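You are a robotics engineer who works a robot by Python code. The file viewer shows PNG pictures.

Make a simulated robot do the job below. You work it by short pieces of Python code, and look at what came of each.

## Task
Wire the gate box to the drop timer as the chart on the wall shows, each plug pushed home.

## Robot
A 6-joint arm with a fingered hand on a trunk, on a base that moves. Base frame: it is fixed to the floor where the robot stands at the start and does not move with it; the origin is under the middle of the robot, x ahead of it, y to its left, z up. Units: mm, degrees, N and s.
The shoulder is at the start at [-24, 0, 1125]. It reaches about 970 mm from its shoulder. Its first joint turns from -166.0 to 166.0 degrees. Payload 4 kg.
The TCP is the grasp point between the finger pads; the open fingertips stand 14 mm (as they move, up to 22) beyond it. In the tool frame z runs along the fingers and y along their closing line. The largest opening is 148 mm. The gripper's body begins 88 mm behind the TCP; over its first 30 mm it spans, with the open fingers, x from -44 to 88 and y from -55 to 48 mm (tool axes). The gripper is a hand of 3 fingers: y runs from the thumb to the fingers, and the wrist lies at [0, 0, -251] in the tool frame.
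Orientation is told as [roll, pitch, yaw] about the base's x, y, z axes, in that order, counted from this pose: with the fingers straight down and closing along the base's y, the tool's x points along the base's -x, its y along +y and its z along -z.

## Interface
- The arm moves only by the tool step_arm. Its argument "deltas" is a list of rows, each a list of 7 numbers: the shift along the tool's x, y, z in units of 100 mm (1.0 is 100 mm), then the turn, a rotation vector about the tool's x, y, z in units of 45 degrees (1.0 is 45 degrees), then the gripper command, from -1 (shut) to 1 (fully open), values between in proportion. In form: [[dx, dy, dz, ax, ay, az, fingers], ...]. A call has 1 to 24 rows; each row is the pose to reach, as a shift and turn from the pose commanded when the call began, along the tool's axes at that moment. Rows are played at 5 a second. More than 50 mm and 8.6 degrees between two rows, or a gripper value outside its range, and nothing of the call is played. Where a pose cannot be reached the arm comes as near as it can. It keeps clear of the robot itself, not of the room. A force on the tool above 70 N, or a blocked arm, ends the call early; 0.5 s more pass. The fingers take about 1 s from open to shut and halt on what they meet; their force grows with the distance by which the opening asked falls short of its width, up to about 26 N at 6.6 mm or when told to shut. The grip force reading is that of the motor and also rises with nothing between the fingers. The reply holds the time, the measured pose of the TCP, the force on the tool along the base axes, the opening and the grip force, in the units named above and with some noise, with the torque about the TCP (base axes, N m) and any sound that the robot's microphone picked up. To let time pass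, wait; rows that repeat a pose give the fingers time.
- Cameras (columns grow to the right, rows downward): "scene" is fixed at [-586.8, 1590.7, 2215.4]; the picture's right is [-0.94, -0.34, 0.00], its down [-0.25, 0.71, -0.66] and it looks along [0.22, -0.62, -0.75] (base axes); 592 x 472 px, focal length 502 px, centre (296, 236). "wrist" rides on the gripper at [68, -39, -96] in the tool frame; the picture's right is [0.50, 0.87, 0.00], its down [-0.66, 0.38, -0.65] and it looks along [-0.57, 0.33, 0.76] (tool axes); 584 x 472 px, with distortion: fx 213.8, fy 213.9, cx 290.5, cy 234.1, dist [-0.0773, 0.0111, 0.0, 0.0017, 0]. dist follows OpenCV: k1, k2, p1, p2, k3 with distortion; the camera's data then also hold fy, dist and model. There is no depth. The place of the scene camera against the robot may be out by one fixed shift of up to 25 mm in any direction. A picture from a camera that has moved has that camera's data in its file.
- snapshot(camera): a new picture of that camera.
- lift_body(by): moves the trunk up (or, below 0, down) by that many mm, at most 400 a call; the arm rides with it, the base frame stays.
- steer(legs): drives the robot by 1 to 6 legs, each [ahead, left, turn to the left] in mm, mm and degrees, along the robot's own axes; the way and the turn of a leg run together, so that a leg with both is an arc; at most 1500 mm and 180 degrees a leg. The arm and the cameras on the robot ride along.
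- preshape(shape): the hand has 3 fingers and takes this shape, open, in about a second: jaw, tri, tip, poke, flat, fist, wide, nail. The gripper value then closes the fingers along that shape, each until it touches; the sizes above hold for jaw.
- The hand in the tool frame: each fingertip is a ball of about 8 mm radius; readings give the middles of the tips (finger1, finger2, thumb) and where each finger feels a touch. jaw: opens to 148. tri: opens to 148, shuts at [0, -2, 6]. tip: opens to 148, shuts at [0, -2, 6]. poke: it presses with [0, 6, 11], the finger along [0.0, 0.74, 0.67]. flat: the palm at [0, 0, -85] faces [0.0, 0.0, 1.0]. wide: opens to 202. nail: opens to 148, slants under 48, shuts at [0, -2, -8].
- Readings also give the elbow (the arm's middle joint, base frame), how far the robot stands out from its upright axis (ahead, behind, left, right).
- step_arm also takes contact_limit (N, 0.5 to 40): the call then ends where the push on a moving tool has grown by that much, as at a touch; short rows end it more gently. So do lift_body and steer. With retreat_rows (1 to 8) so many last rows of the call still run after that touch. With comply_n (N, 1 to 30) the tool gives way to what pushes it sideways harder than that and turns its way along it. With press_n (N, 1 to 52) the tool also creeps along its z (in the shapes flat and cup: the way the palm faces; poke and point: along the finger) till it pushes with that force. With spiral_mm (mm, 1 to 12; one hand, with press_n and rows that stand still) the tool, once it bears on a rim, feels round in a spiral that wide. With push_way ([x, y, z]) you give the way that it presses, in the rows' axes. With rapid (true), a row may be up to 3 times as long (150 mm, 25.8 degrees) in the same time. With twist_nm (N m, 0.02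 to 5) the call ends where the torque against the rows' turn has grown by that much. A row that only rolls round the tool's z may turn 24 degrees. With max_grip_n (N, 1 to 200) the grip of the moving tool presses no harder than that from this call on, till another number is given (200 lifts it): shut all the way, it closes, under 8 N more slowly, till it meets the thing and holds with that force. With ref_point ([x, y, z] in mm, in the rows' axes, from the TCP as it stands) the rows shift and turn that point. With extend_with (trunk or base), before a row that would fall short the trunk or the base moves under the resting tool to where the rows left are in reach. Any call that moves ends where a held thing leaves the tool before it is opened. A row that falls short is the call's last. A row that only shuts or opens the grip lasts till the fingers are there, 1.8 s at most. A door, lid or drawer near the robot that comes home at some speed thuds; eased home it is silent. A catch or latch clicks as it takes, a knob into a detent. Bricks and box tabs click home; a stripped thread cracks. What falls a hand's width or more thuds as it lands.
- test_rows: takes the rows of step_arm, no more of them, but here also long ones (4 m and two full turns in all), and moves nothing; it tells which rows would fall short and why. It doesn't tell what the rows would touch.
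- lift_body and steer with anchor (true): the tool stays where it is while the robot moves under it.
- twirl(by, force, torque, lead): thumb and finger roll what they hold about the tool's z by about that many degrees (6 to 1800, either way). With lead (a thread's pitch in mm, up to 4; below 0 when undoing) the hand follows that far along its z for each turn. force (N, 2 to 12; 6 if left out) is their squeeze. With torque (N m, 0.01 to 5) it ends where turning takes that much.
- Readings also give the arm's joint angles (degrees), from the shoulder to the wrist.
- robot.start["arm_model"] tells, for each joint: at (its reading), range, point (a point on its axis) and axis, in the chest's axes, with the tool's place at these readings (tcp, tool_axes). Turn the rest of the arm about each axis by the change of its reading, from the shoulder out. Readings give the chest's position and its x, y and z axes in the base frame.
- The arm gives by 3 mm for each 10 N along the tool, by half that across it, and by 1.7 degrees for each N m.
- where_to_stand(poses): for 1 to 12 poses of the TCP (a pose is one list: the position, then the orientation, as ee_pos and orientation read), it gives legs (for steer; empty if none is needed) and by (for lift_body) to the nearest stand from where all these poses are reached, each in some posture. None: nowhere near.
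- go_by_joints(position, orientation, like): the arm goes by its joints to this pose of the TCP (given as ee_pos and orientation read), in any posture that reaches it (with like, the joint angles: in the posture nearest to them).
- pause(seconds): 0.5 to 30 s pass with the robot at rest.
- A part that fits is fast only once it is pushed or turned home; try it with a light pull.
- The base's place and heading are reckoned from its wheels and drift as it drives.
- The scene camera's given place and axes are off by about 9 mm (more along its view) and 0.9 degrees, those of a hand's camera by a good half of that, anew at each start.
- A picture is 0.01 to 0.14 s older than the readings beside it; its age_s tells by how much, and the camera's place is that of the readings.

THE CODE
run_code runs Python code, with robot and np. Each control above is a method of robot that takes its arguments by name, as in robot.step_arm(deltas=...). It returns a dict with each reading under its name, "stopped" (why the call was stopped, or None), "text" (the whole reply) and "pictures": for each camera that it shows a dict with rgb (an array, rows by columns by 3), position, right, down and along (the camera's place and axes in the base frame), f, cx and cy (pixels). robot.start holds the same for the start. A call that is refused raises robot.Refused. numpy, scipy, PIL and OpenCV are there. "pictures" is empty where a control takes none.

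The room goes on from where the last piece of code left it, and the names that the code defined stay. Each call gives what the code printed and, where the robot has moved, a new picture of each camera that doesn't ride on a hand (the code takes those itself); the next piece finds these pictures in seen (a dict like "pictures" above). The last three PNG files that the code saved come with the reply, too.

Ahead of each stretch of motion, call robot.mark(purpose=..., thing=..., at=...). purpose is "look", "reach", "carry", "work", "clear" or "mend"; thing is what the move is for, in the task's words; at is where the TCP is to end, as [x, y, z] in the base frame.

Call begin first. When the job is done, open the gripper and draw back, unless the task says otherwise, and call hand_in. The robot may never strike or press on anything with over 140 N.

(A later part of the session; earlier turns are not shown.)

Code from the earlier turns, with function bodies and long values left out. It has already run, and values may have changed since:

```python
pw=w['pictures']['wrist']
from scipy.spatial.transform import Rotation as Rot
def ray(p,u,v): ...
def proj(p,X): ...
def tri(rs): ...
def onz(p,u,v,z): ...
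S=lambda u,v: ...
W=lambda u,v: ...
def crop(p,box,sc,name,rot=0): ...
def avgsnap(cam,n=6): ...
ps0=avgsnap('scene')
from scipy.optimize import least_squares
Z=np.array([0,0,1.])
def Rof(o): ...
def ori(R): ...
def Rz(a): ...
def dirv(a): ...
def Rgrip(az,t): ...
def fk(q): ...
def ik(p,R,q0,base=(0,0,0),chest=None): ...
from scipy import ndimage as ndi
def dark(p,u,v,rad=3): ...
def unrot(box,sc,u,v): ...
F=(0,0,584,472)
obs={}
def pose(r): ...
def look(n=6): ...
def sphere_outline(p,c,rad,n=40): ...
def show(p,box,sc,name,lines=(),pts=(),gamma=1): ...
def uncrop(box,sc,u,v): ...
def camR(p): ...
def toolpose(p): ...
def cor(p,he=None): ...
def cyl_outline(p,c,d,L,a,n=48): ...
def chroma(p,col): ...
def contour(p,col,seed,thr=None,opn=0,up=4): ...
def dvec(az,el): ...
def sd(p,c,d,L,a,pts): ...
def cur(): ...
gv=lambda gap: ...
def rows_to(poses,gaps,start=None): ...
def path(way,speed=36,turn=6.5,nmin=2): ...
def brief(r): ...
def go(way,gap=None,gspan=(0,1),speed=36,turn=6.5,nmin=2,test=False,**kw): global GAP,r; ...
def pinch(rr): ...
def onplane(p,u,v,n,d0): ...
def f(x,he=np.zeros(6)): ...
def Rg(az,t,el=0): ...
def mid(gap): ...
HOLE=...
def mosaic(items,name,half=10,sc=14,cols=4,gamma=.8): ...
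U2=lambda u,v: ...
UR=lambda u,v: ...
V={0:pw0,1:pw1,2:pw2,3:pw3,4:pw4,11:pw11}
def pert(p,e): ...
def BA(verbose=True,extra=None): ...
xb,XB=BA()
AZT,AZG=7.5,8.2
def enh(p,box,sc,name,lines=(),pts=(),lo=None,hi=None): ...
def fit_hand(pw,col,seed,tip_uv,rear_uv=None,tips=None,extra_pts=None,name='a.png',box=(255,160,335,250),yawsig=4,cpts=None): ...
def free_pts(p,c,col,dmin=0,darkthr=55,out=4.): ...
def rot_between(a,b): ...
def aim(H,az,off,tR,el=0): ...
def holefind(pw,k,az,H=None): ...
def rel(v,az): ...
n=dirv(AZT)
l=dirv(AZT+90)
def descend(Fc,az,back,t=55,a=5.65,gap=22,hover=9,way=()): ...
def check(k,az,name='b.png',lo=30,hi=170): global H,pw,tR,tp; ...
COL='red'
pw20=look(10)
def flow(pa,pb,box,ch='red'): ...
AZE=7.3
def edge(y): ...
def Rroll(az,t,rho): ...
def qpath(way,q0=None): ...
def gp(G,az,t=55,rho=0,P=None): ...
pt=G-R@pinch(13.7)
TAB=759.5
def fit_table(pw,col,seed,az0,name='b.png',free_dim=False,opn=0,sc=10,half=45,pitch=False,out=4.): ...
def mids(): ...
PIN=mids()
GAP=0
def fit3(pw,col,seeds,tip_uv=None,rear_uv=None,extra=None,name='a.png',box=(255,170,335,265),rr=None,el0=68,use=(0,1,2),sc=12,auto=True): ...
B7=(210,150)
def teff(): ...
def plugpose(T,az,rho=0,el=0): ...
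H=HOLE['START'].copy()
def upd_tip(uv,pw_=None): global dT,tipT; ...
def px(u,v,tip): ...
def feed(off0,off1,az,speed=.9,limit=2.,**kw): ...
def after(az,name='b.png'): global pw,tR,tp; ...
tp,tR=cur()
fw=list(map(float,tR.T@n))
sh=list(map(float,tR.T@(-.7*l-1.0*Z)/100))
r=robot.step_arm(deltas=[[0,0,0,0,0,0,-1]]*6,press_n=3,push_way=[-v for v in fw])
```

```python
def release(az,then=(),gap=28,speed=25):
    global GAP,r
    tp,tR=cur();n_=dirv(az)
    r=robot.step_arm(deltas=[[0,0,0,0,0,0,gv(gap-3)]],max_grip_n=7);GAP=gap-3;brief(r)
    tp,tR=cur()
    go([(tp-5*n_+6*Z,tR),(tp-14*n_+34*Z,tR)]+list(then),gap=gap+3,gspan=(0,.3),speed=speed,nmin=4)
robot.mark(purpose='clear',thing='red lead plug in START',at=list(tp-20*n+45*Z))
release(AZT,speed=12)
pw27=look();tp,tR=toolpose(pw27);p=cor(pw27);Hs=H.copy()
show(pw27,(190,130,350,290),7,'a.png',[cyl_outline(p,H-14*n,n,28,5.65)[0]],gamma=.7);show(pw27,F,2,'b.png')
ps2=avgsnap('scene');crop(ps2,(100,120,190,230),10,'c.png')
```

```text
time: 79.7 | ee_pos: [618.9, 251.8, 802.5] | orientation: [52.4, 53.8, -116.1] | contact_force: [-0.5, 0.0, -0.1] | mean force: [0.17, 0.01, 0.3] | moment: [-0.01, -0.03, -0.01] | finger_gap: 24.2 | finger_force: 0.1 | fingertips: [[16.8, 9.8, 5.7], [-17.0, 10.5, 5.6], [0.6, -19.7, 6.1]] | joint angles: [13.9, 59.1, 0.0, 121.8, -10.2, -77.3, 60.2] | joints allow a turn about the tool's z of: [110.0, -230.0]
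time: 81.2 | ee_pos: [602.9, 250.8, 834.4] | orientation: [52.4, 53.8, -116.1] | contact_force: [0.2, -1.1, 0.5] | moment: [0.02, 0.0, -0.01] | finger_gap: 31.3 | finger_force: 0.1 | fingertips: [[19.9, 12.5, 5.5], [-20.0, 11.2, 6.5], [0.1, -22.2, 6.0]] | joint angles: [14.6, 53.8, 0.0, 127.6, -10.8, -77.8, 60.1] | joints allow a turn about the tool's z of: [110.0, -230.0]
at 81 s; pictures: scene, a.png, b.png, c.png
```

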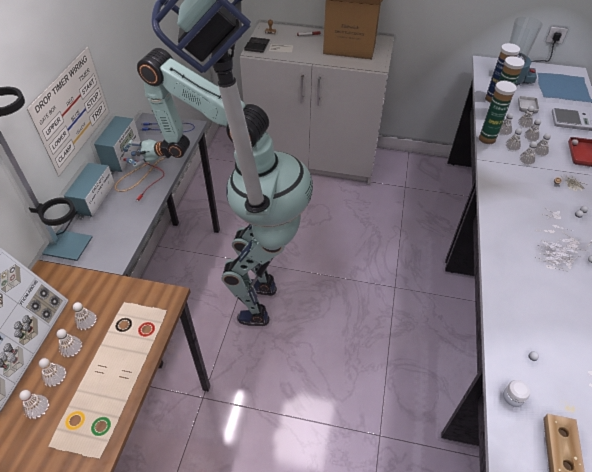

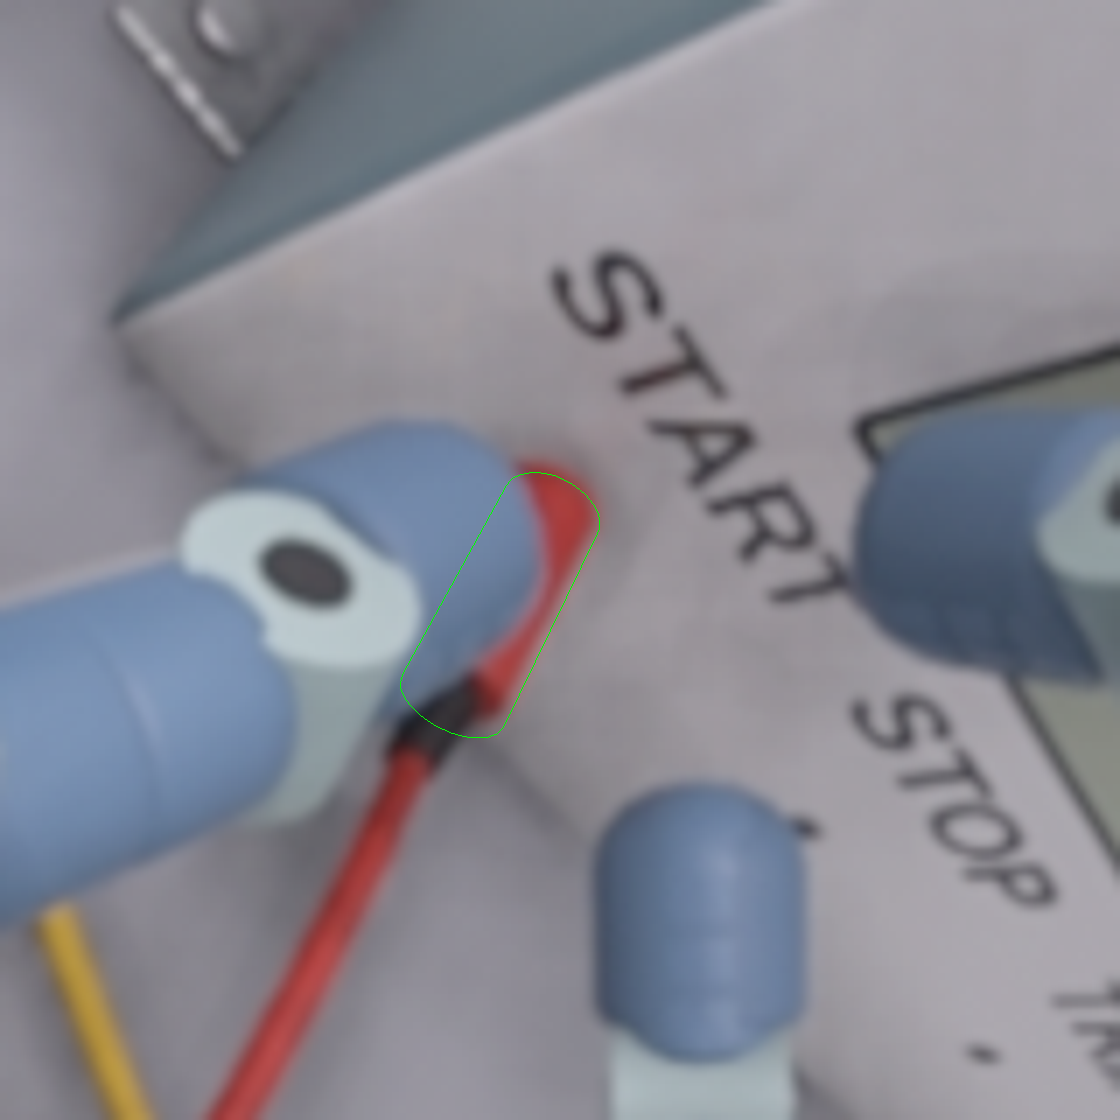

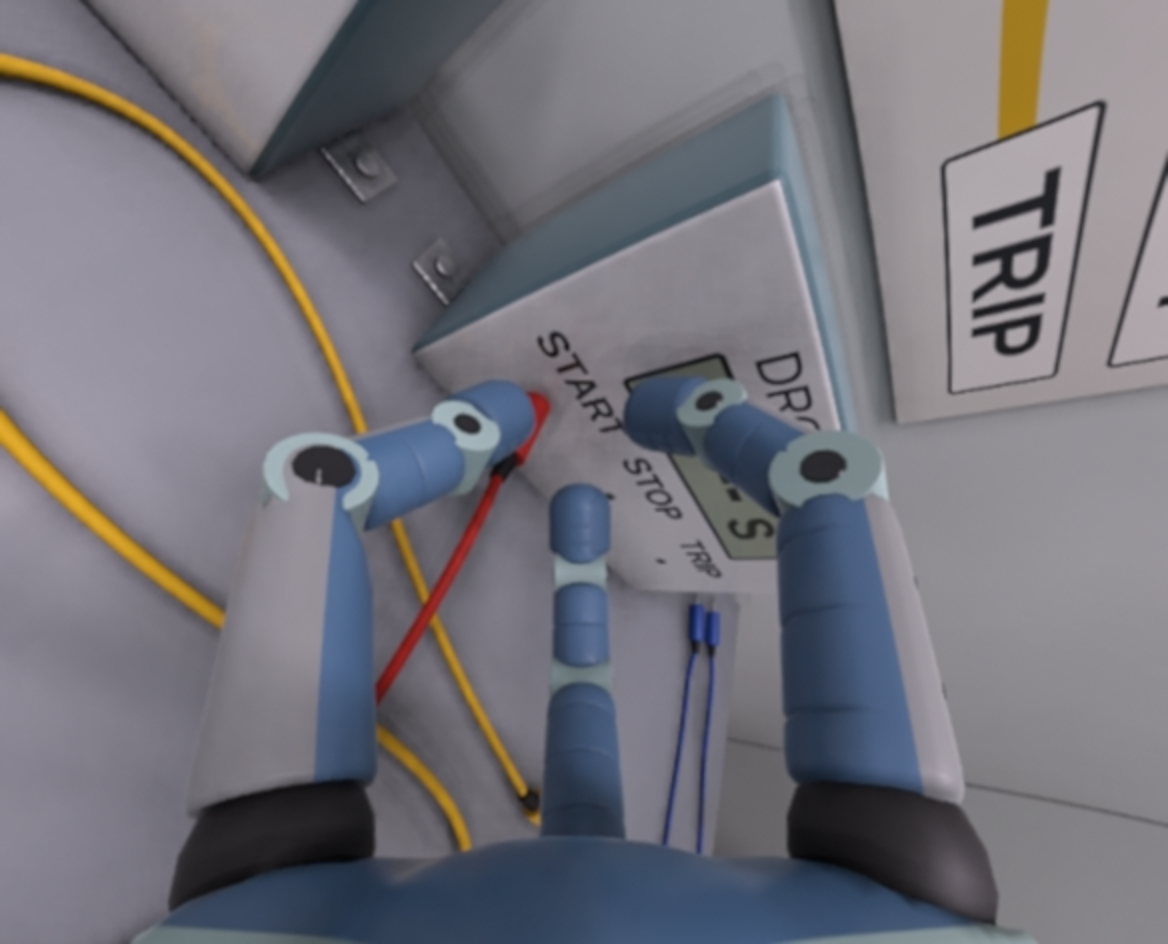

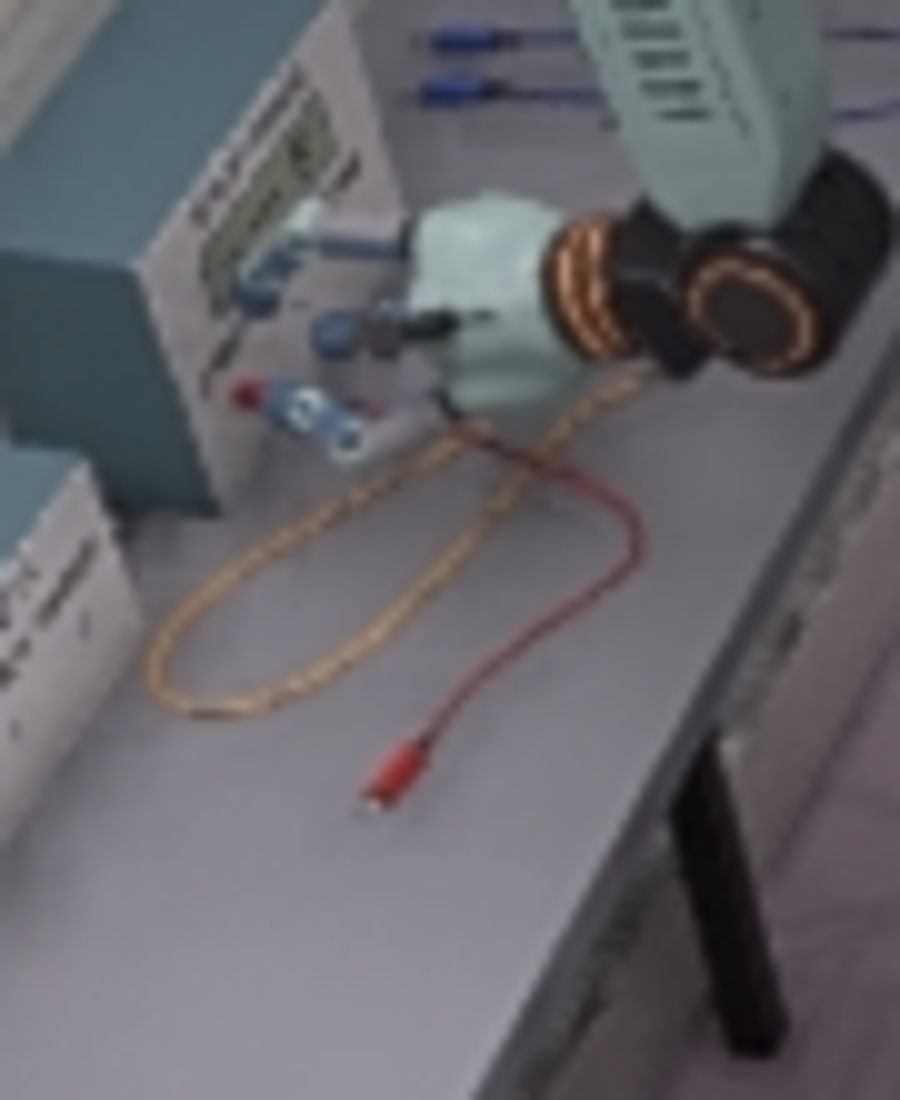

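```python
for k in('START','STOP','TRIP'): HOLE[k]=XB[k].copy()
B9=(55,105)
cs_={'timTL':uncrop(B9,9,522,376),'timBL':uncrop(B9,9,603,598),'timTR':uncrop(B9,9,704,120),'timBR':uncrop(B9,9,773,349),'gateTL':uncrop(B9,9,270,848),'gateTLb':uncrop(B9,9,83,822),'standR':S(462,1028),'standL':S(385,1146),'START':uncrop(B9,9,626,489),'STOP':uncrop(B9,9,675,410),'TRIP':uncrop(B9,9,725,335),'CLAMP':uncrop(B9,9,355,882),'LOWER':uncrop(B9,9,419,793),'UPPER':uncrop(B9,9,481,702)}
def scam(x):
    q=dict(ps0);Rm=Rot.from_rotvec(np.radians(x[3:])).as_matrix();q['position']=ps0['position']+x[:3]
    for k in('right','down','along'): q[k]=Rm@ps0[k]
    return q
s=least_squares(lambda x:np.r_[np.concatenate([(proj(scam(x),XB[k])[0]-uv)/.5 for k,uv in cs_.items()]),x[:3]/25,x[3:]/1.5],np.zeros(6),loss='soft_l1');SC=scam(s.x);print(s.x,(s.fun[:-6]*.5).round(1))
def sc_z(box,sc,u,v,z=765.2): return onz(SC,*uncrop(box,sc,u,v),z)
a,b=sc_z((100,120),10,420,745),sc_z((100,120),10,368,806);print(a,b,np.degrees(np.arctan2(*(b-a)[1::-1])))
p=cor(pw27)
for uv in ((255,177),(150,70),(90,5)): print('gate foot',onz(p,*U2(*uv),TAB))
print(XB['UPPER']@dirv(AZG),[onz(p,*U2(*uv),TAB)@dirv(AZG) for uv in((255,177),(150,70),(90,5))])
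```

```text
[-20.59 -14.82  -4.54   0.07   0.17  -0.25] [ 0.6 -0.1  0.3  0.3  0.2  0.4  0.2 -0.7  0.1 -0.2 -0.4 -0.6  0.3 -0.8  0.3 -0.  -0.6  0.  -0.1 -0.1 -0.1 -0.3 -0.   1.4 -0.4  0.8 -0.7  0.8]
[480.   390.42 765.2 ] [481.4  428.43 765.2 ] 87.88205145991728
gate foot [629.26 364.72 759.5 ]
gate foot [622.86 396.87 759.5 ]
gate foot [621.   411.38 759.5 ]
675.7445193257682 [np.float64(674.8458518473441), np.float64(673.0972911702275), np.float64(673.3223259620972)]
at 81 s; pictures: none, as the robot has not moved
```

```python
PINo=pinch(13.7)
way=[gp([560,300,832],38,63,P=PINo),gp([500,365,812],75,59,P=PINo),gp([480.7,399,788],88,58,P=PINo)]
go(way,speed=34,test=True)
robot.mark(purpose='reach',thing='second red lead plug',at=list(way[-1][0]))
GAP=31;go(way,speed=34)
pw=look();tp,tR=toolpose(pw);show(pw,(210,150,370,310),7,'a.png',gamma=.7)
```

```text
15 every row is in reach
fingertips at the last pose, as now bent (base frame): [[481.0, 414.0, 816.0], [499.0, 395.0, 786.0], [460.0, 396.0, 786.0]]
time: 84.7 | ee_pos: [479.7, 396.7, 798.8] | orientation: [38.2, 47.4, -44.7] | contact_force: [-0.1, -0.4, -1.0] | moment: [0.03, -0.02, -0.03] | finger_gap: 31.3 | finger_force: 0.1 | fingertips: [[19.9, 12.5, 5.5], [-20.0, 11.2, 6.5], [0.1, -22.2, 6.0]] | joint angles: [18.7, 54.9, 0.0, 108.9, -102.1, -61.8, 70.1] | joints allow a turn about the tool's z of: [100.0, -240.0]
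at 85 s; pictures: scene, a.png
```

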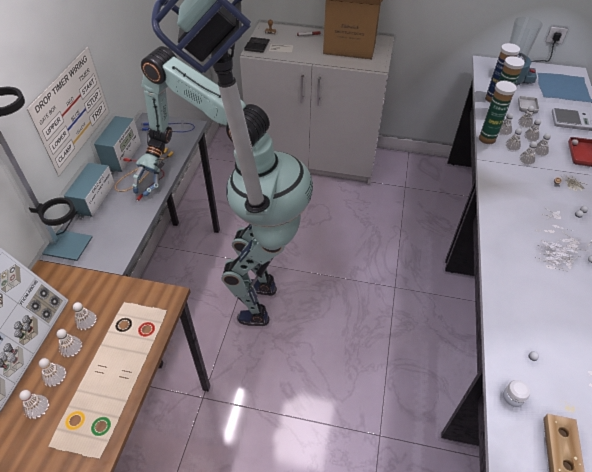

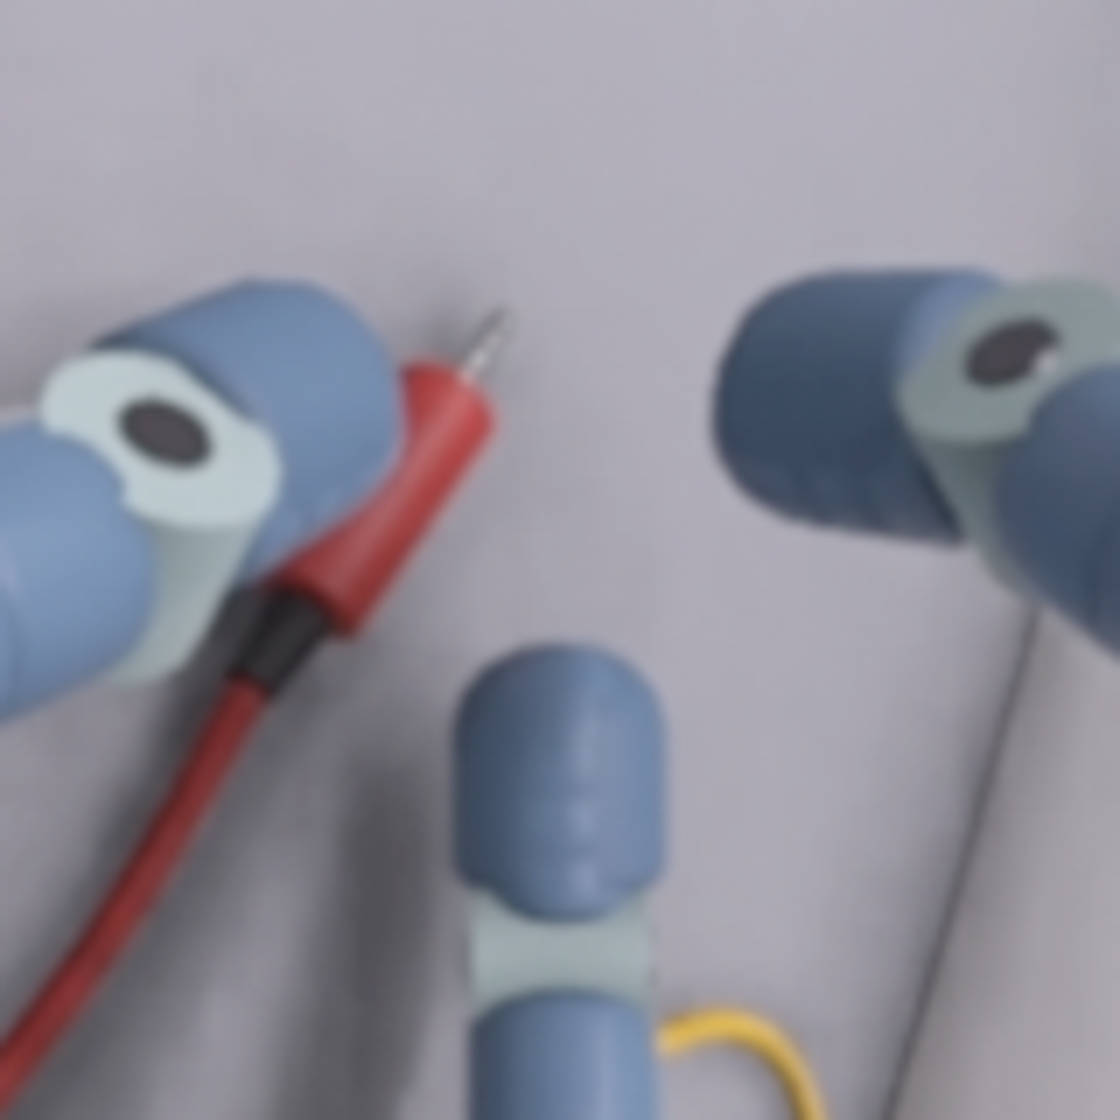

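```python
FA,azA=fit_table(pw,'red',uncrop(B7,7,430,450),88)
def setdown(Fc,az,back,t=58,a=5.65,gap=24):
    global pw,tp,tR,pt
    R=Rgrip(az,t);G=Fc-back*dirv(az);G=np.r_[G[:2],TAB+8.9];pt=G-R@pinch((a+6.2)/.866)
    if abs(GAP-gap)>1: go([(pt+[0,0,13],R)],gap=gap,gspan=(0,.3),speed=5,nmin=4);way=[]
    else: way=[(pt+[0,0,12],R)]
    go(way+[(pt+[0,0,-1.5],R)],speed=4,turn=3,contact_limit=3)
    pw=look();tp,tR=toolpose(pw);print('off',rel(tp-pt,az),[round(float((tp+tR@np.array(t_))[2]),1) for t_ in r['fingertips']])
robot.mark(purpose='reach',thing='second red lead plug',at=list(FA-21*dirv(azA)+[0,0,11]))
setdown(FA,azA,21)
FA,azA=fit_table(pw,'red',proj(cor(pw),FA-9*dirv(azA))[0],azA,name='a.png');print(rel(tp+tR@pinch(13.7)-FA,azA))
```

```text
red front [480.86 420.65 765.15] az 87.2 el -0.0 L 28.0 a 5.65 res 0.10 n 86
time: 86.0 | ee_pos: [479.3, 395.9, 793.2] | orientation: [39.2, 47.1, -45.0] | contact_force: [-0.3, 0.3, 0.4] | moment: [0.03, -0.01, 0.01] | finger_gap: 24.0 | finger_force: 0.1 | fingertips: [[12.3, 7.9, 4.2], [-12.8, 6.8, 4.2], [0.3, -17.8, 4.9]] | joint angles: [18.8, 55.7, 0.0, 109.3, -100.4, -61.7, 68.3] | joints allow a turn about the tool's z of: [100.0, -240.0]
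time: 87.7 | ee_pos: [479.6, 398.0, 780.3] | orientation: [38.5, 47.4, -45.8] | contact_force: [0.0, 0.8, 0.3] | moment: [-0.01, 0.0, -0.01] | finger_gap: 23.9 | finger_force: 0.0 | fingertips: [[17.5, 10.0, 6.3], [-16.8, 10.2, 6.0], [0.8, -19.3, 6.2]] | joint angles: [18.5, 57.5, 0.0, 108.2, -99.6, -61.4, 68.0] | joints allow a turn about the tool's z of: [100.0, -240.0] | stopped in row 6: the force on the tool changed by as much as was asked; the commanded pose now lies on the row's line, as far along as the tool got
off [ 0.55 -1.03  2.81] [794.0, 768.9, 769.4]
red front [481.83 422.48 765.15] az 88.0 el -0.0 L 28.0 a 5.65 res 0.12 n 106
[-22.32   0.21   6.05]
at 88 s; pictures: scene, b.png, a.png
```

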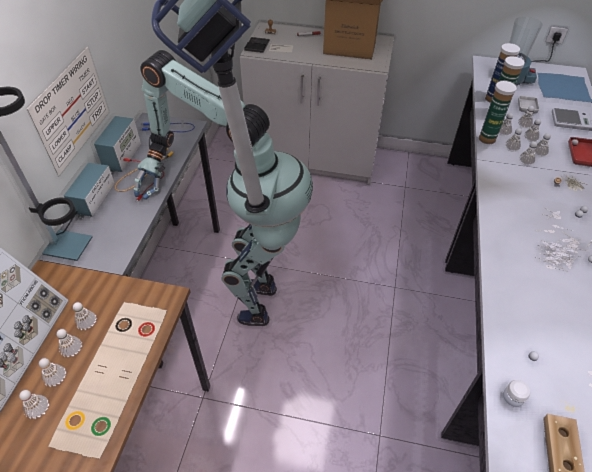

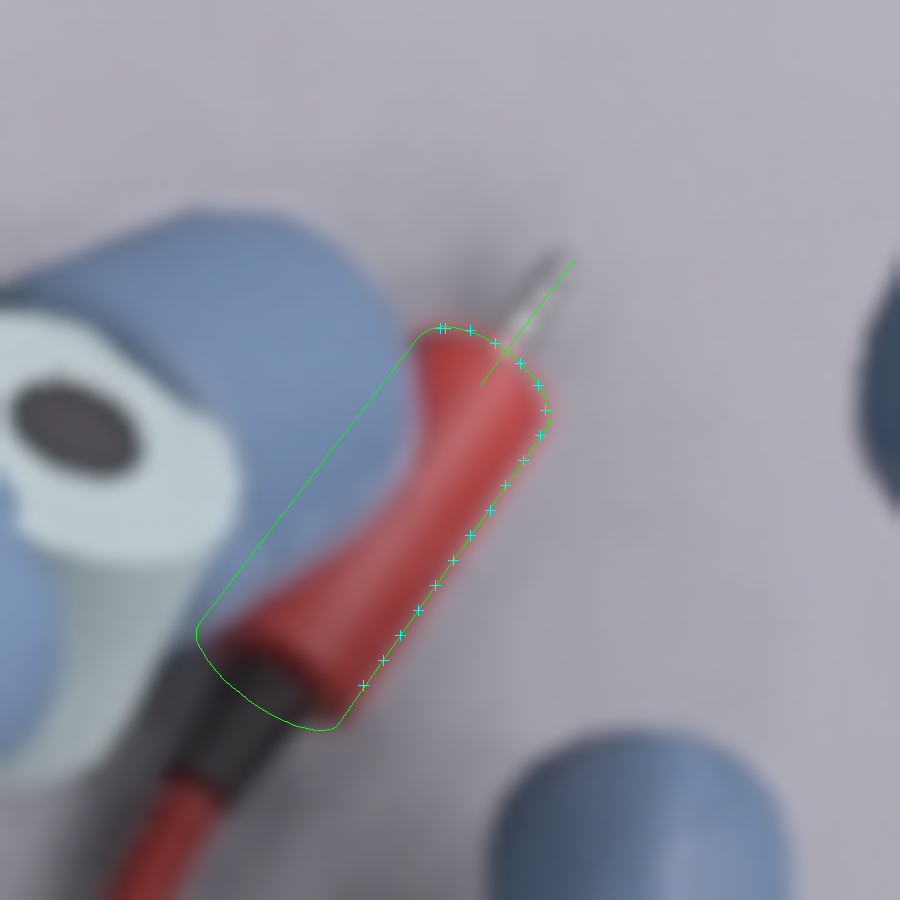

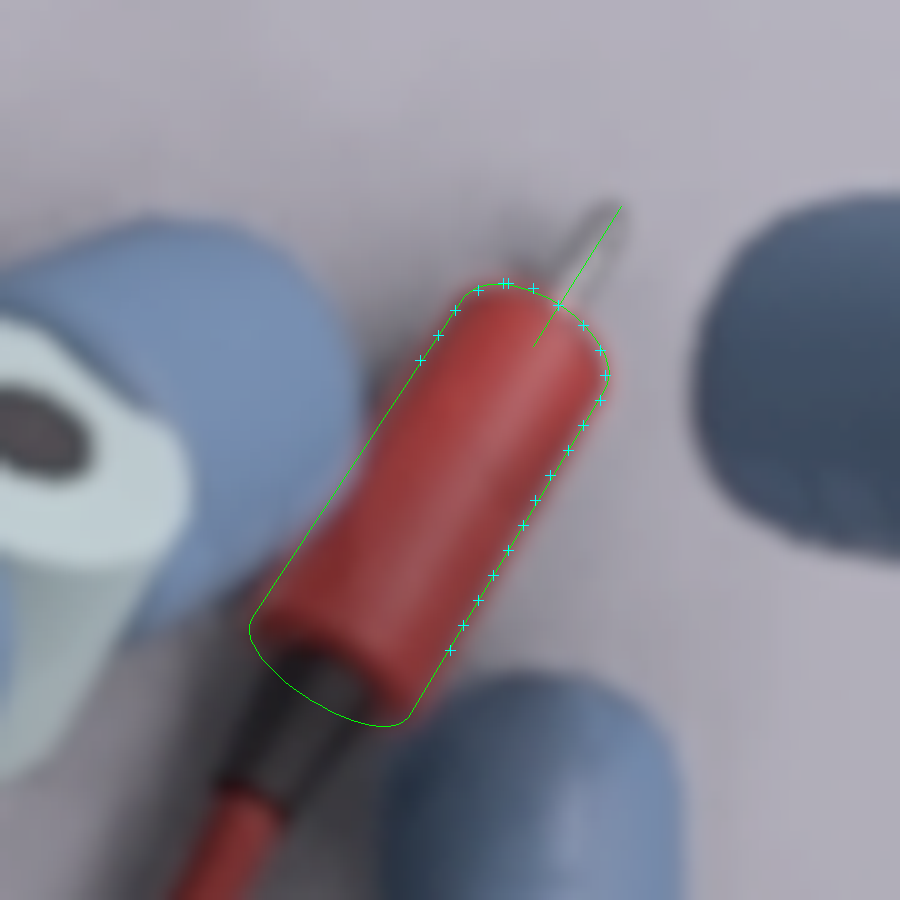

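```python
pts_=[(300,410),(440,425),(510,455),(600,490),(640,540),(600,595),(500,660),(430,735)]
X=np.array([sc_z((100,120),10,*q,z) for q,z in zip(pts_,(797,775,767,762,762,762,762,765))]);print('red cord',np.linalg.norm(np.diff(X,axis=0),axis=1).sum())
def lightpinch(Fc,az,back,g=14.,a=5.65):
    global r,GAP,pw,tp,tR,PIN
    tp,tR=cur();e=rel(tp+tR@pinch((a+6.2)/.866)-Fc,az);dv=(-back-e[0])*dirv(az)-e[1]*dirv(az+90)
    dn=list(map(float,tR.T@-Z));sh=list(map(float,tR.T@dv/100))
    r=robot.step_arm(deltas=[sh+[0,0,0,gv(GAP)]]*2+[sh+[0,0,0,gv(g)]]*4,press_n=6,push_way=dn,max_grip_n=7);GAP=g;brief(r)
    pw=look();tp,tR=toolpose(pw);PIN=mids();print([(tp+tR@np.array(t_)).round(1) for t_ in r['fingertips']])
lightpinch(FA,azA,21.5,14.5);show(pw,(210,150,370,310),7,'a.png',gamma=.7)
azE=AZE+90;rho=-35;u_=Rot.from_rotvec(dirv(azE)*np.radians(rho)).apply(Z);E_=edge(365);Gend=E_+u_*(5.65+3.5+7)
way=[(tp+[-2,0,8],tR),gp([430,380,780],93,58,-14),gp(Gend,azE,58,rho)]
go(way,speed=24,turn=6,test=True)
```

```text
red cord 316.56450404343576
time: 90.1 | ee_pos: [480.2, 397.4, 776.0] | orientation: [38.6, 47.5, -45.7] | contact_force: [-0.7, -1.8, 5.7] | mean force: [-0.74, -0.26, 3.57] | moment: [-0.04, 0.09, 0.07] | finger_gap: 15.9 | finger_force: 6.9 | fingertips: [[5.3, 3.0, 1.0], [-10.1, 8.0, 4.0], [0.7, -14.1, 4.5]] | touch: [-, [-8.7, 2.3, 5.0], [-4.3, -11.1, 9.0]] | joint angles: [18.5, 58.2, 0.0, 107.8, -99.5, -61.4, 67.7] | joints allow a turn about the tool's z of: [100.0, -240.0]
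[array([480.3, 402.5, 779.7]), array([492.1, 398.7, 768.9]), array([467.6, 399.5, 767.3])]
8 every row is in reach
fingertips at the last pose, as now bent (base frame): [[375.0, 368.0, 782.0], [391.0, 366.0, 780.0], [373.0, 362.0, 766.0]]
at 90 s; pictures: scene, a.png
```

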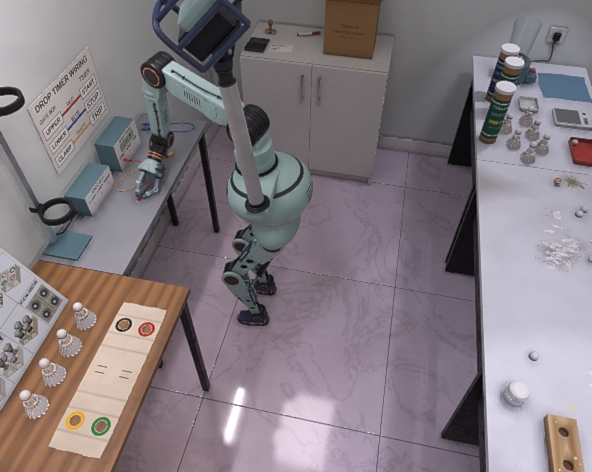

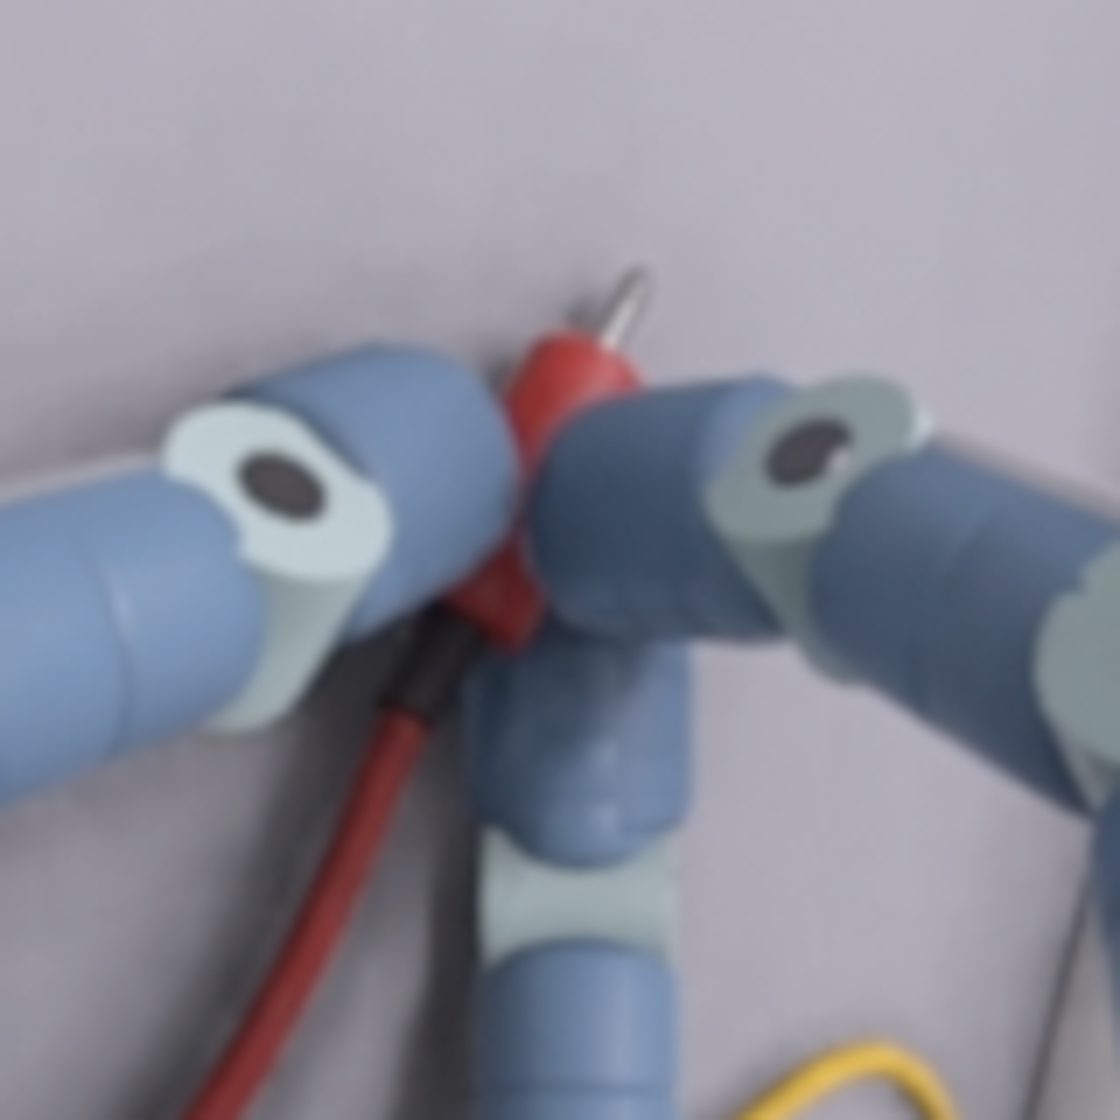

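```python
PIN=np.array([-5.6,-3.2,5.3])
Gend=E_+u_*(5.65+3.5+5.5)
way=[(tp+[-2,0,8],tR),gp([430,380,780],93,58,-14),gp(Gend,azE,58,rho)]
robot.mark(purpose='carry',thing='second red plug to the bench edge',at=list(way[-1][0]))
go(way,speed=22,turn=6)
def edgecheck(y):
    global pw,tp,tR
    pw=look();tp,tR=toolpose(pw);p=cor(pw);M=tp+tR@mids();l_=np.cross(u_,dirv(azE));print('mid-ridge along u %.1f lateral(left) %.1f'%((M-edge(y))@u_,(M-edge(y))@l_))
    show(pw,(210,150,370,310),7,'a.png',[proj(p,np.array([edge(v) for v in np.arange(y-60,y+61,10)]))],gamma=.7)
edgecheck(365)
```

```text
time: 92.2 | ee_pos: [378.6, 363.2, 777.7] | orientation: [62.5, 18.3, -21.5] | contact_force: [0.2, -0.1, 0.5] | moment: [0.03, 0.0, 0.01] | finger_gap: 15.1 | finger_force: 2.8 | fingertips: [[8.4, 4.6, 4.0], [-12.4, 5.1, 4.9], [0.2, -15.2, 5.4]] | touch: [-, [-10.2, 0.3, 5.1], [-4.2, -10.1, 6.7]] | joint angles: [29.3, 61.3, 0.0, 126.5, -91.0, -66.7, 4.4] | joints allow a turn about the tool's z of: [160.0, -170.0]
mid-ridge along u 12.5 lateral(left) 3.9
at 92 s; pictures: scene, a.png
```

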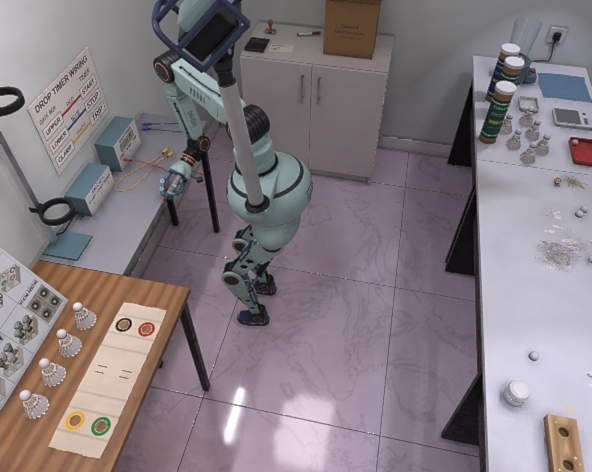

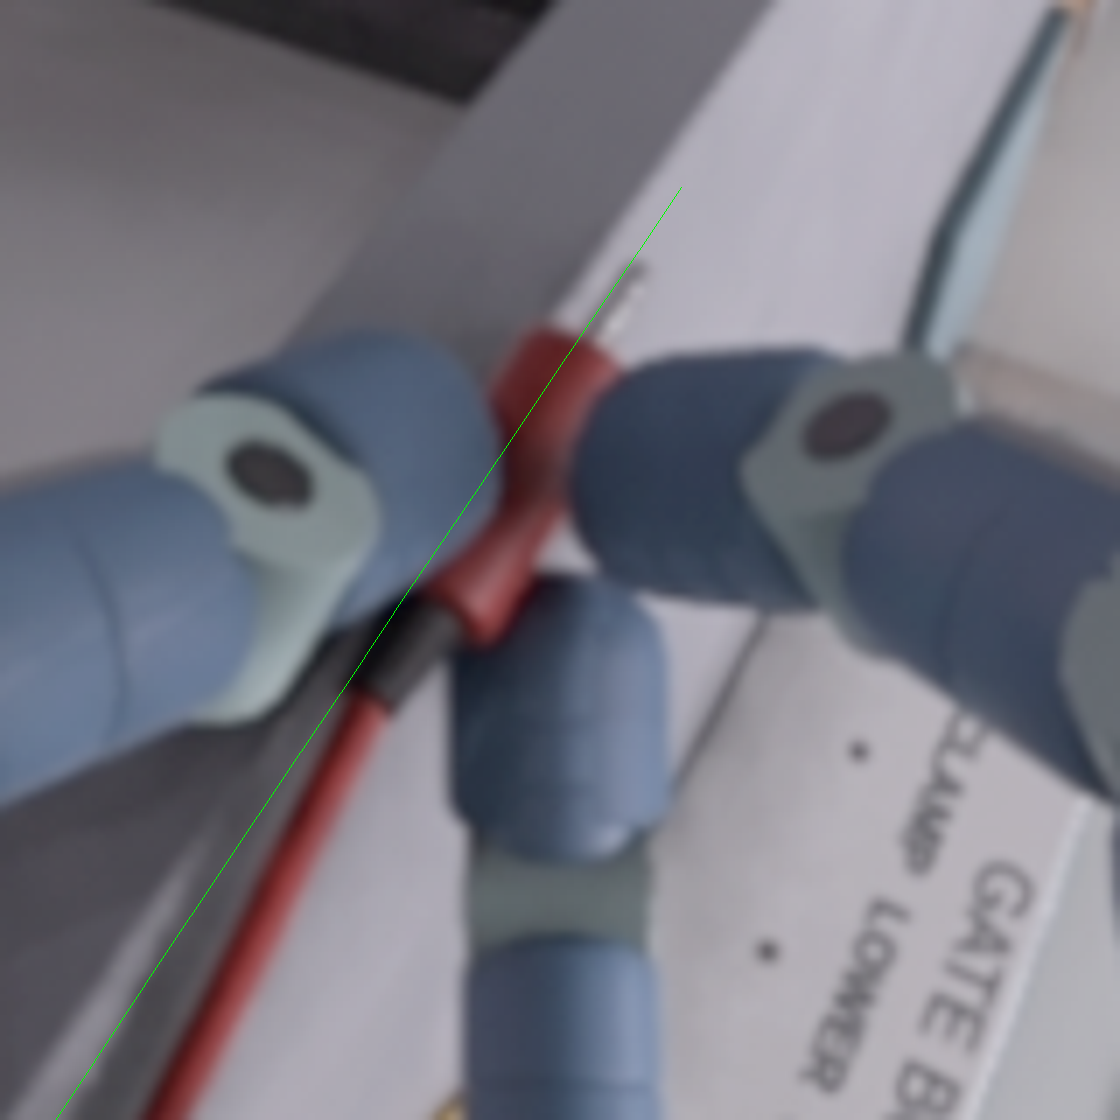

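```python
def seat(y,lat=0.,depth=-.5,grip=12):
    global r,GAP,pw,tp,tR
    tp,tR=cur();M=tp+tR@mids();l_=np.cross(u_,dirv(azE));dl=(lat-(M-edge(y))@l_)*l_;du=(depth-(M-edge(y))@u_)*u_
    robot.mark(purpose='work',thing='seat the %s plug in the fingers on the bench edge'%COL,at=list(tp+dl+du))
    go([(tp+dl+.15*du,tR),(tp+dl+du,tR)],speed=2.8,contact_limit=6)
    pw=look();tp,tR=toolpose(pw);M=tp+tR@mids();print('mid-ridge along u %.1f lateral %.1f'%((M-edge(y))@u_,(M-edge(y))@l_));show(pw,(210,150,370,310),7,'a.png',gamma=.7)
seat(365,lat=1.2)
```

```text
time: 94.4 | ee_pos: [388.2, 363.8, 769.9] | orientation: [62.6, 18.6, -21.6] | contact_force: [-0.2, -0.5, 1.1] | moment: [0.02, 0.0, -0.02] | finger_gap: 15.7 | finger_force: 0.0 | fingertips: [[12.7, 7.8, 6.8], [-13.6, 8.1, 5.7], [-0.7, -16.5, 6.0]] | touch: [[8.1, 4.1, 10.3], -, -] | joint angles: [28.6, 62.4, 0.0, 124.2, -90.8, -66.8, 5.7] | joints allow a turn about the tool's z of: [160.0, -170.0] | stopped in row 7: the held thing left the tool; the commanded pose is now the measured one
mid-ridge along u -1.3 lateral -1.0
at 94 s; pictures: scene, a.png
```

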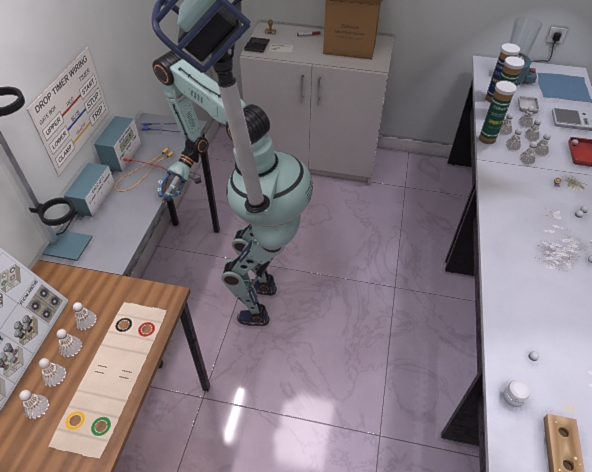

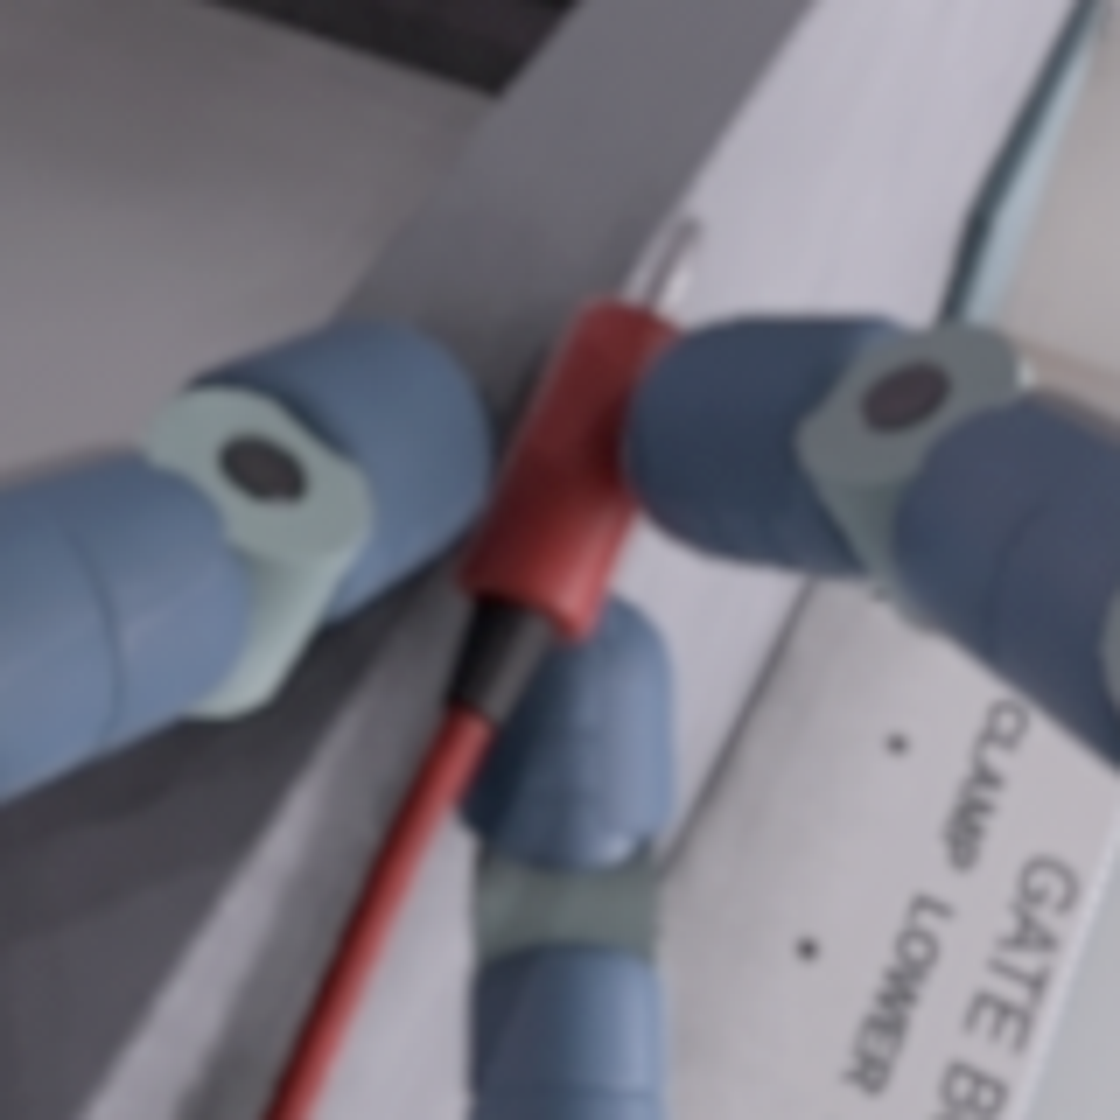

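```python
def closelift(grip=12,lift=(12,0,25)):
    global r,GAP,pw,tp,tR
    r=robot.step_arm(deltas=[[0,0,0,0,0,0,-1]]*2,max_grip_n=grip);GAP=0;brief(r)
    tp,tR=cur();e=tp+lift[0]*dirv(AZE)+lift[1]*dirv(AZE+90)+lift[2]*Z
    robot.mark(purpose='carry',thing='%s lead plug to its socket'%COL,at=list(e))
    go([(tp+7*u_,tR),(e,tR)],speed=9)
    pw=look(12);tp,tR=toolpose(pw);show(pw,(210,150,370,310),7,'b.png',gamma=.7)
closelift()
```

```text
time: 95.7 | ee_pos: [386.1, 363.4, 769.9] | orientation: [62.6, 18.5, -21.6] | contact_force: [-2.7, 0.5, 3.0] | mean force: [-0.75, -0.12, 1.01] | moment: [0.04, 0.01, 0.04] | finger_gap: 11.2 | finger_force: 12.3 | fingertips: [[11.5, 6.2, 6.2], [-10.5, 6.1, 5.1], [0.3, -12.7, 5.6]] | touch: [[8.3, 2.6, 9.5], [-5.4, 2.9, 4.4], [-0.3, -7.7, 4.8]] | joint angles: [28.7, 62.4, 0.0, 124.2, -91.0, -66.9, 5.8] | joints allow a turn about the tool's z of: [160.0, -170.0]
time: 97.1 | ee_pos: [398.8, 366.5, 794.7] | orientation: [62.5, 18.5, -21.5] | contact_force: [-0.1, -0.3, -0.3] | moment: [-0.04, -0.03, 0.0] | finger_gap: 11.3 | finger_force: 8.1 | fingertips: [[10.0, 5.9, 5.3], [-10.5, 6.1, 5.1], [0.3, -13.0, 5.1]] | touch: [[5.5, 2.9, 8.3], [-6.3, 2.4, 3.9], [0.2, -6.6, 4.8]] | joint angles: [27.9, 58.0, 0.0, 125.3, -91.7, -66.9, 9.4] | joints allow a turn about the tool's z of: [160.0, -180.0]
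at 97 s; pictures: scene, b.png
```

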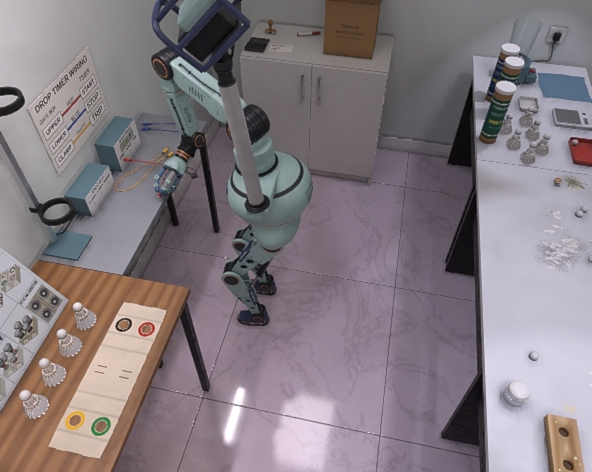

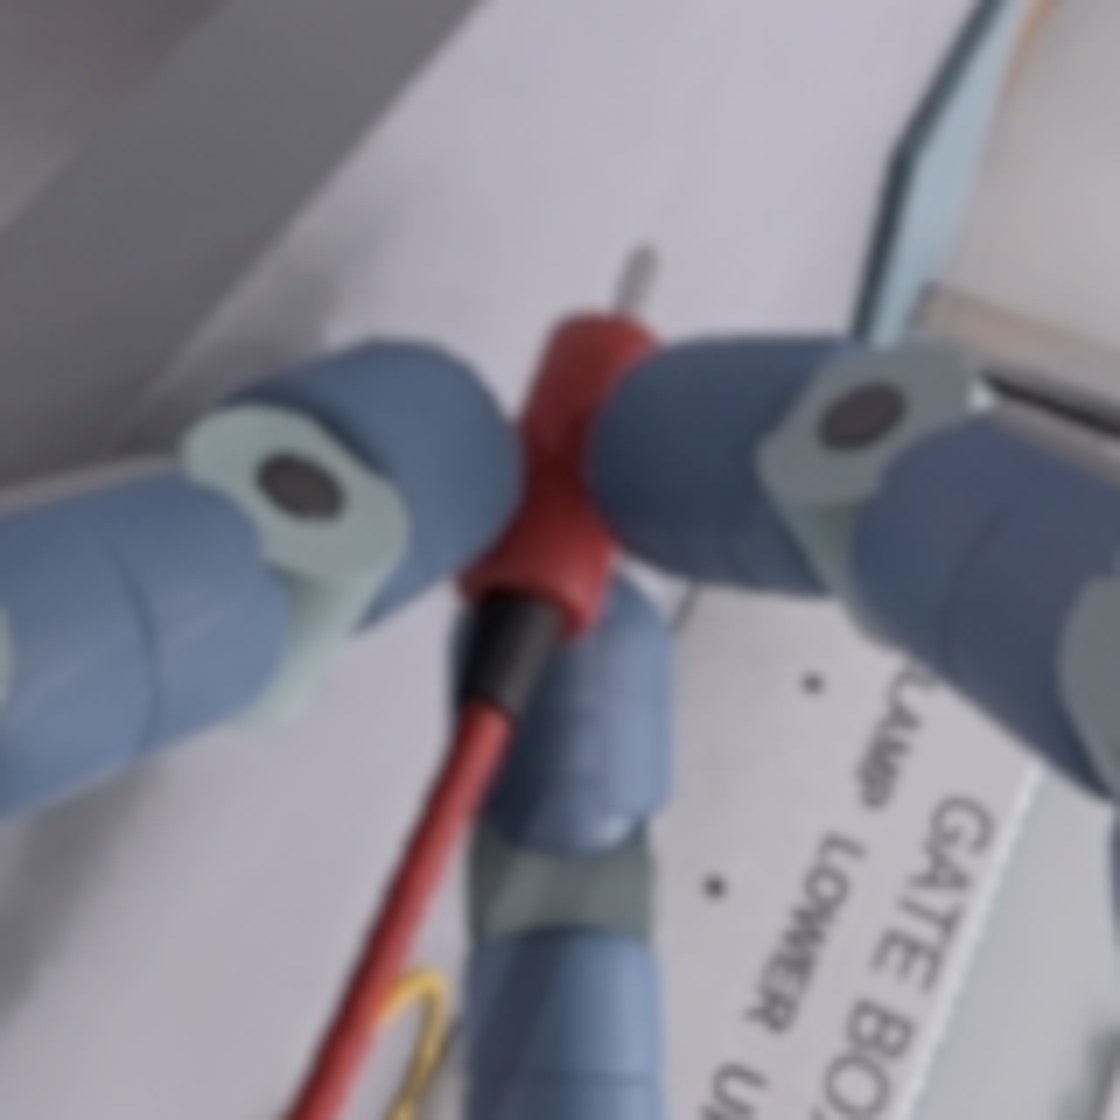

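```python
tipT,dT=fit3(pw,'red',[uncrop(B7,7,570,420)],np.array(uncrop(B7,7,648,243)),None,np.array([uncrop(B7,7,*q) for q in[(460,578),(470,562),(463,595),(610,570),(600,600),(588,628),(570,638)]]))
print(tipT,dT)
V[30]=pw
for k in('CLAMP','LOWER','UPPER'):
    uv=proj(cor(pw),XB[k])[0];g=ndi.gaussian_filter(pw['f32'].mean(2),1.);u0,v0=np.round(uv).astype(int);sub=g[v0-4:v0+5,u0-4:u0+5];j,i=np.unravel_index(sub.argmin(),sub.shape)
    obs[k][30]=dark(pw,u0+i-4,v0+j-4);print(k,uv,obs[k][30])
V[27]=pw27;obs['TRIP'][27]=dark(pw27,*uncrop((190,130),7,983,1054))
V[20]=pw20;obs['START'][20]=tuple(holefind(pw20,'START',AZT)[1])
mosaic([(k,pw,obs[k][30]) for k in('CLAMP','LOWER','UPPER')],'b.png')
xb2,XB2=BA()
```

```text
x [ 7.58  0.57 24.8  67.56 -6.94  6.15] sig [0.28 0.18 0.52 0.69 0.68 0.36] tips behind front [16.49 24.62 22.06] res [-0.36 -0.32  0.76  0.19  0.   -0.04  0.18]
[13.02  1.76 37.64] [0.39 0.09 0.92]
CLAMP [323.77 244.64] (np.float64(325.58559622195986), np.float64(247.14167650531286))
LOWER [309.65 273.45] (np.float64(311.5833333333333), np.float64(276.2315369261477))
UPPER [292.9  307.08] (np.float64(285.02542372881356), np.float64(302.23728813559325))
he [1.47 0.2  2.72 0.03 0.11 0.28] [1.24 0.9  1.66 0.14 0.22 0.16] 
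planes [  7.43 669.63   7.99 673.38 760.13] [0.3  1.19 0.62 4.36 0.94] rms 2.954542950507079
CLAMP [606.66 522.16 795.42] [1.74 1.54 1.52]
LOWER [615.06 463.   795.65] [1.64 1.31 1.52]
UPPER [623.18 404.87 795.01] [1.72 1.36 1.55]
START [641.94 254.05 797.4 ] [1.02 0.71 1.12]
STOP [649.97 194.2  797.38] [1.04 0.95 1.13]
TRIP [657.92 134.47 797.53] [1.07 1.03 1.12]
timTL [637.23 292.33 896.72] [1.1  0.72 1.29]
timBL [637.31 292.31 760.17] [1.07 0.73 0.96]
timBR [662.91  95.09 760.11] [1.23 1.67 0.96]
dispTL [642.32 253.06 870.12] [1.03 0.74 1.19]
dispBL [642.29 252.99 836.95] [1.03 0.73 1.14]
dispTR [657.49 135.7  870.11] [1.1 1.  1.2]
gateTL [601.43 560.24 857.85] [2.01 1.3  1.76]
gateTLb [690.67 572.16 856.88] [3.16 1.52 2.03]
standR [540.21 648.87 768.16] [2.62 1.53 2.59]
standL [525.76 768.64 765.56] [4.12 5.79 5.19]
timTR [662.31  99.63 896.7 ] [1.25 1.94 1.29]
{0: array([-2.7 ,  2.3 ,  0.31,  0.08, -0.01, -0.49]), 1: array([ 0.  ,  0.24, -0.06,  0.03,  0.02,  0.03]), 2: array([ 0.43, -0.  ,  0.55,  0.01, -0.06, -0.01]), 4: array([-0.3 , -0.24, -0.55,  0.  ,  0.02, -0.01]), 11: array([ 0.08,  0.22, -0.14,  0.08,  0.02, -0.04]), 20: array([-0.31, -0.34, -0.08,  0.  ,  0.  , -0.01]), 27: array([ 0.47,  0.09,  0.42, -0.02, -0.02,  0.03]), 30: array([-0.29, -0.02, -0.52, -0.21,  0.04,  0.04])}
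at 97 s; pictures: a.png, b.png
```

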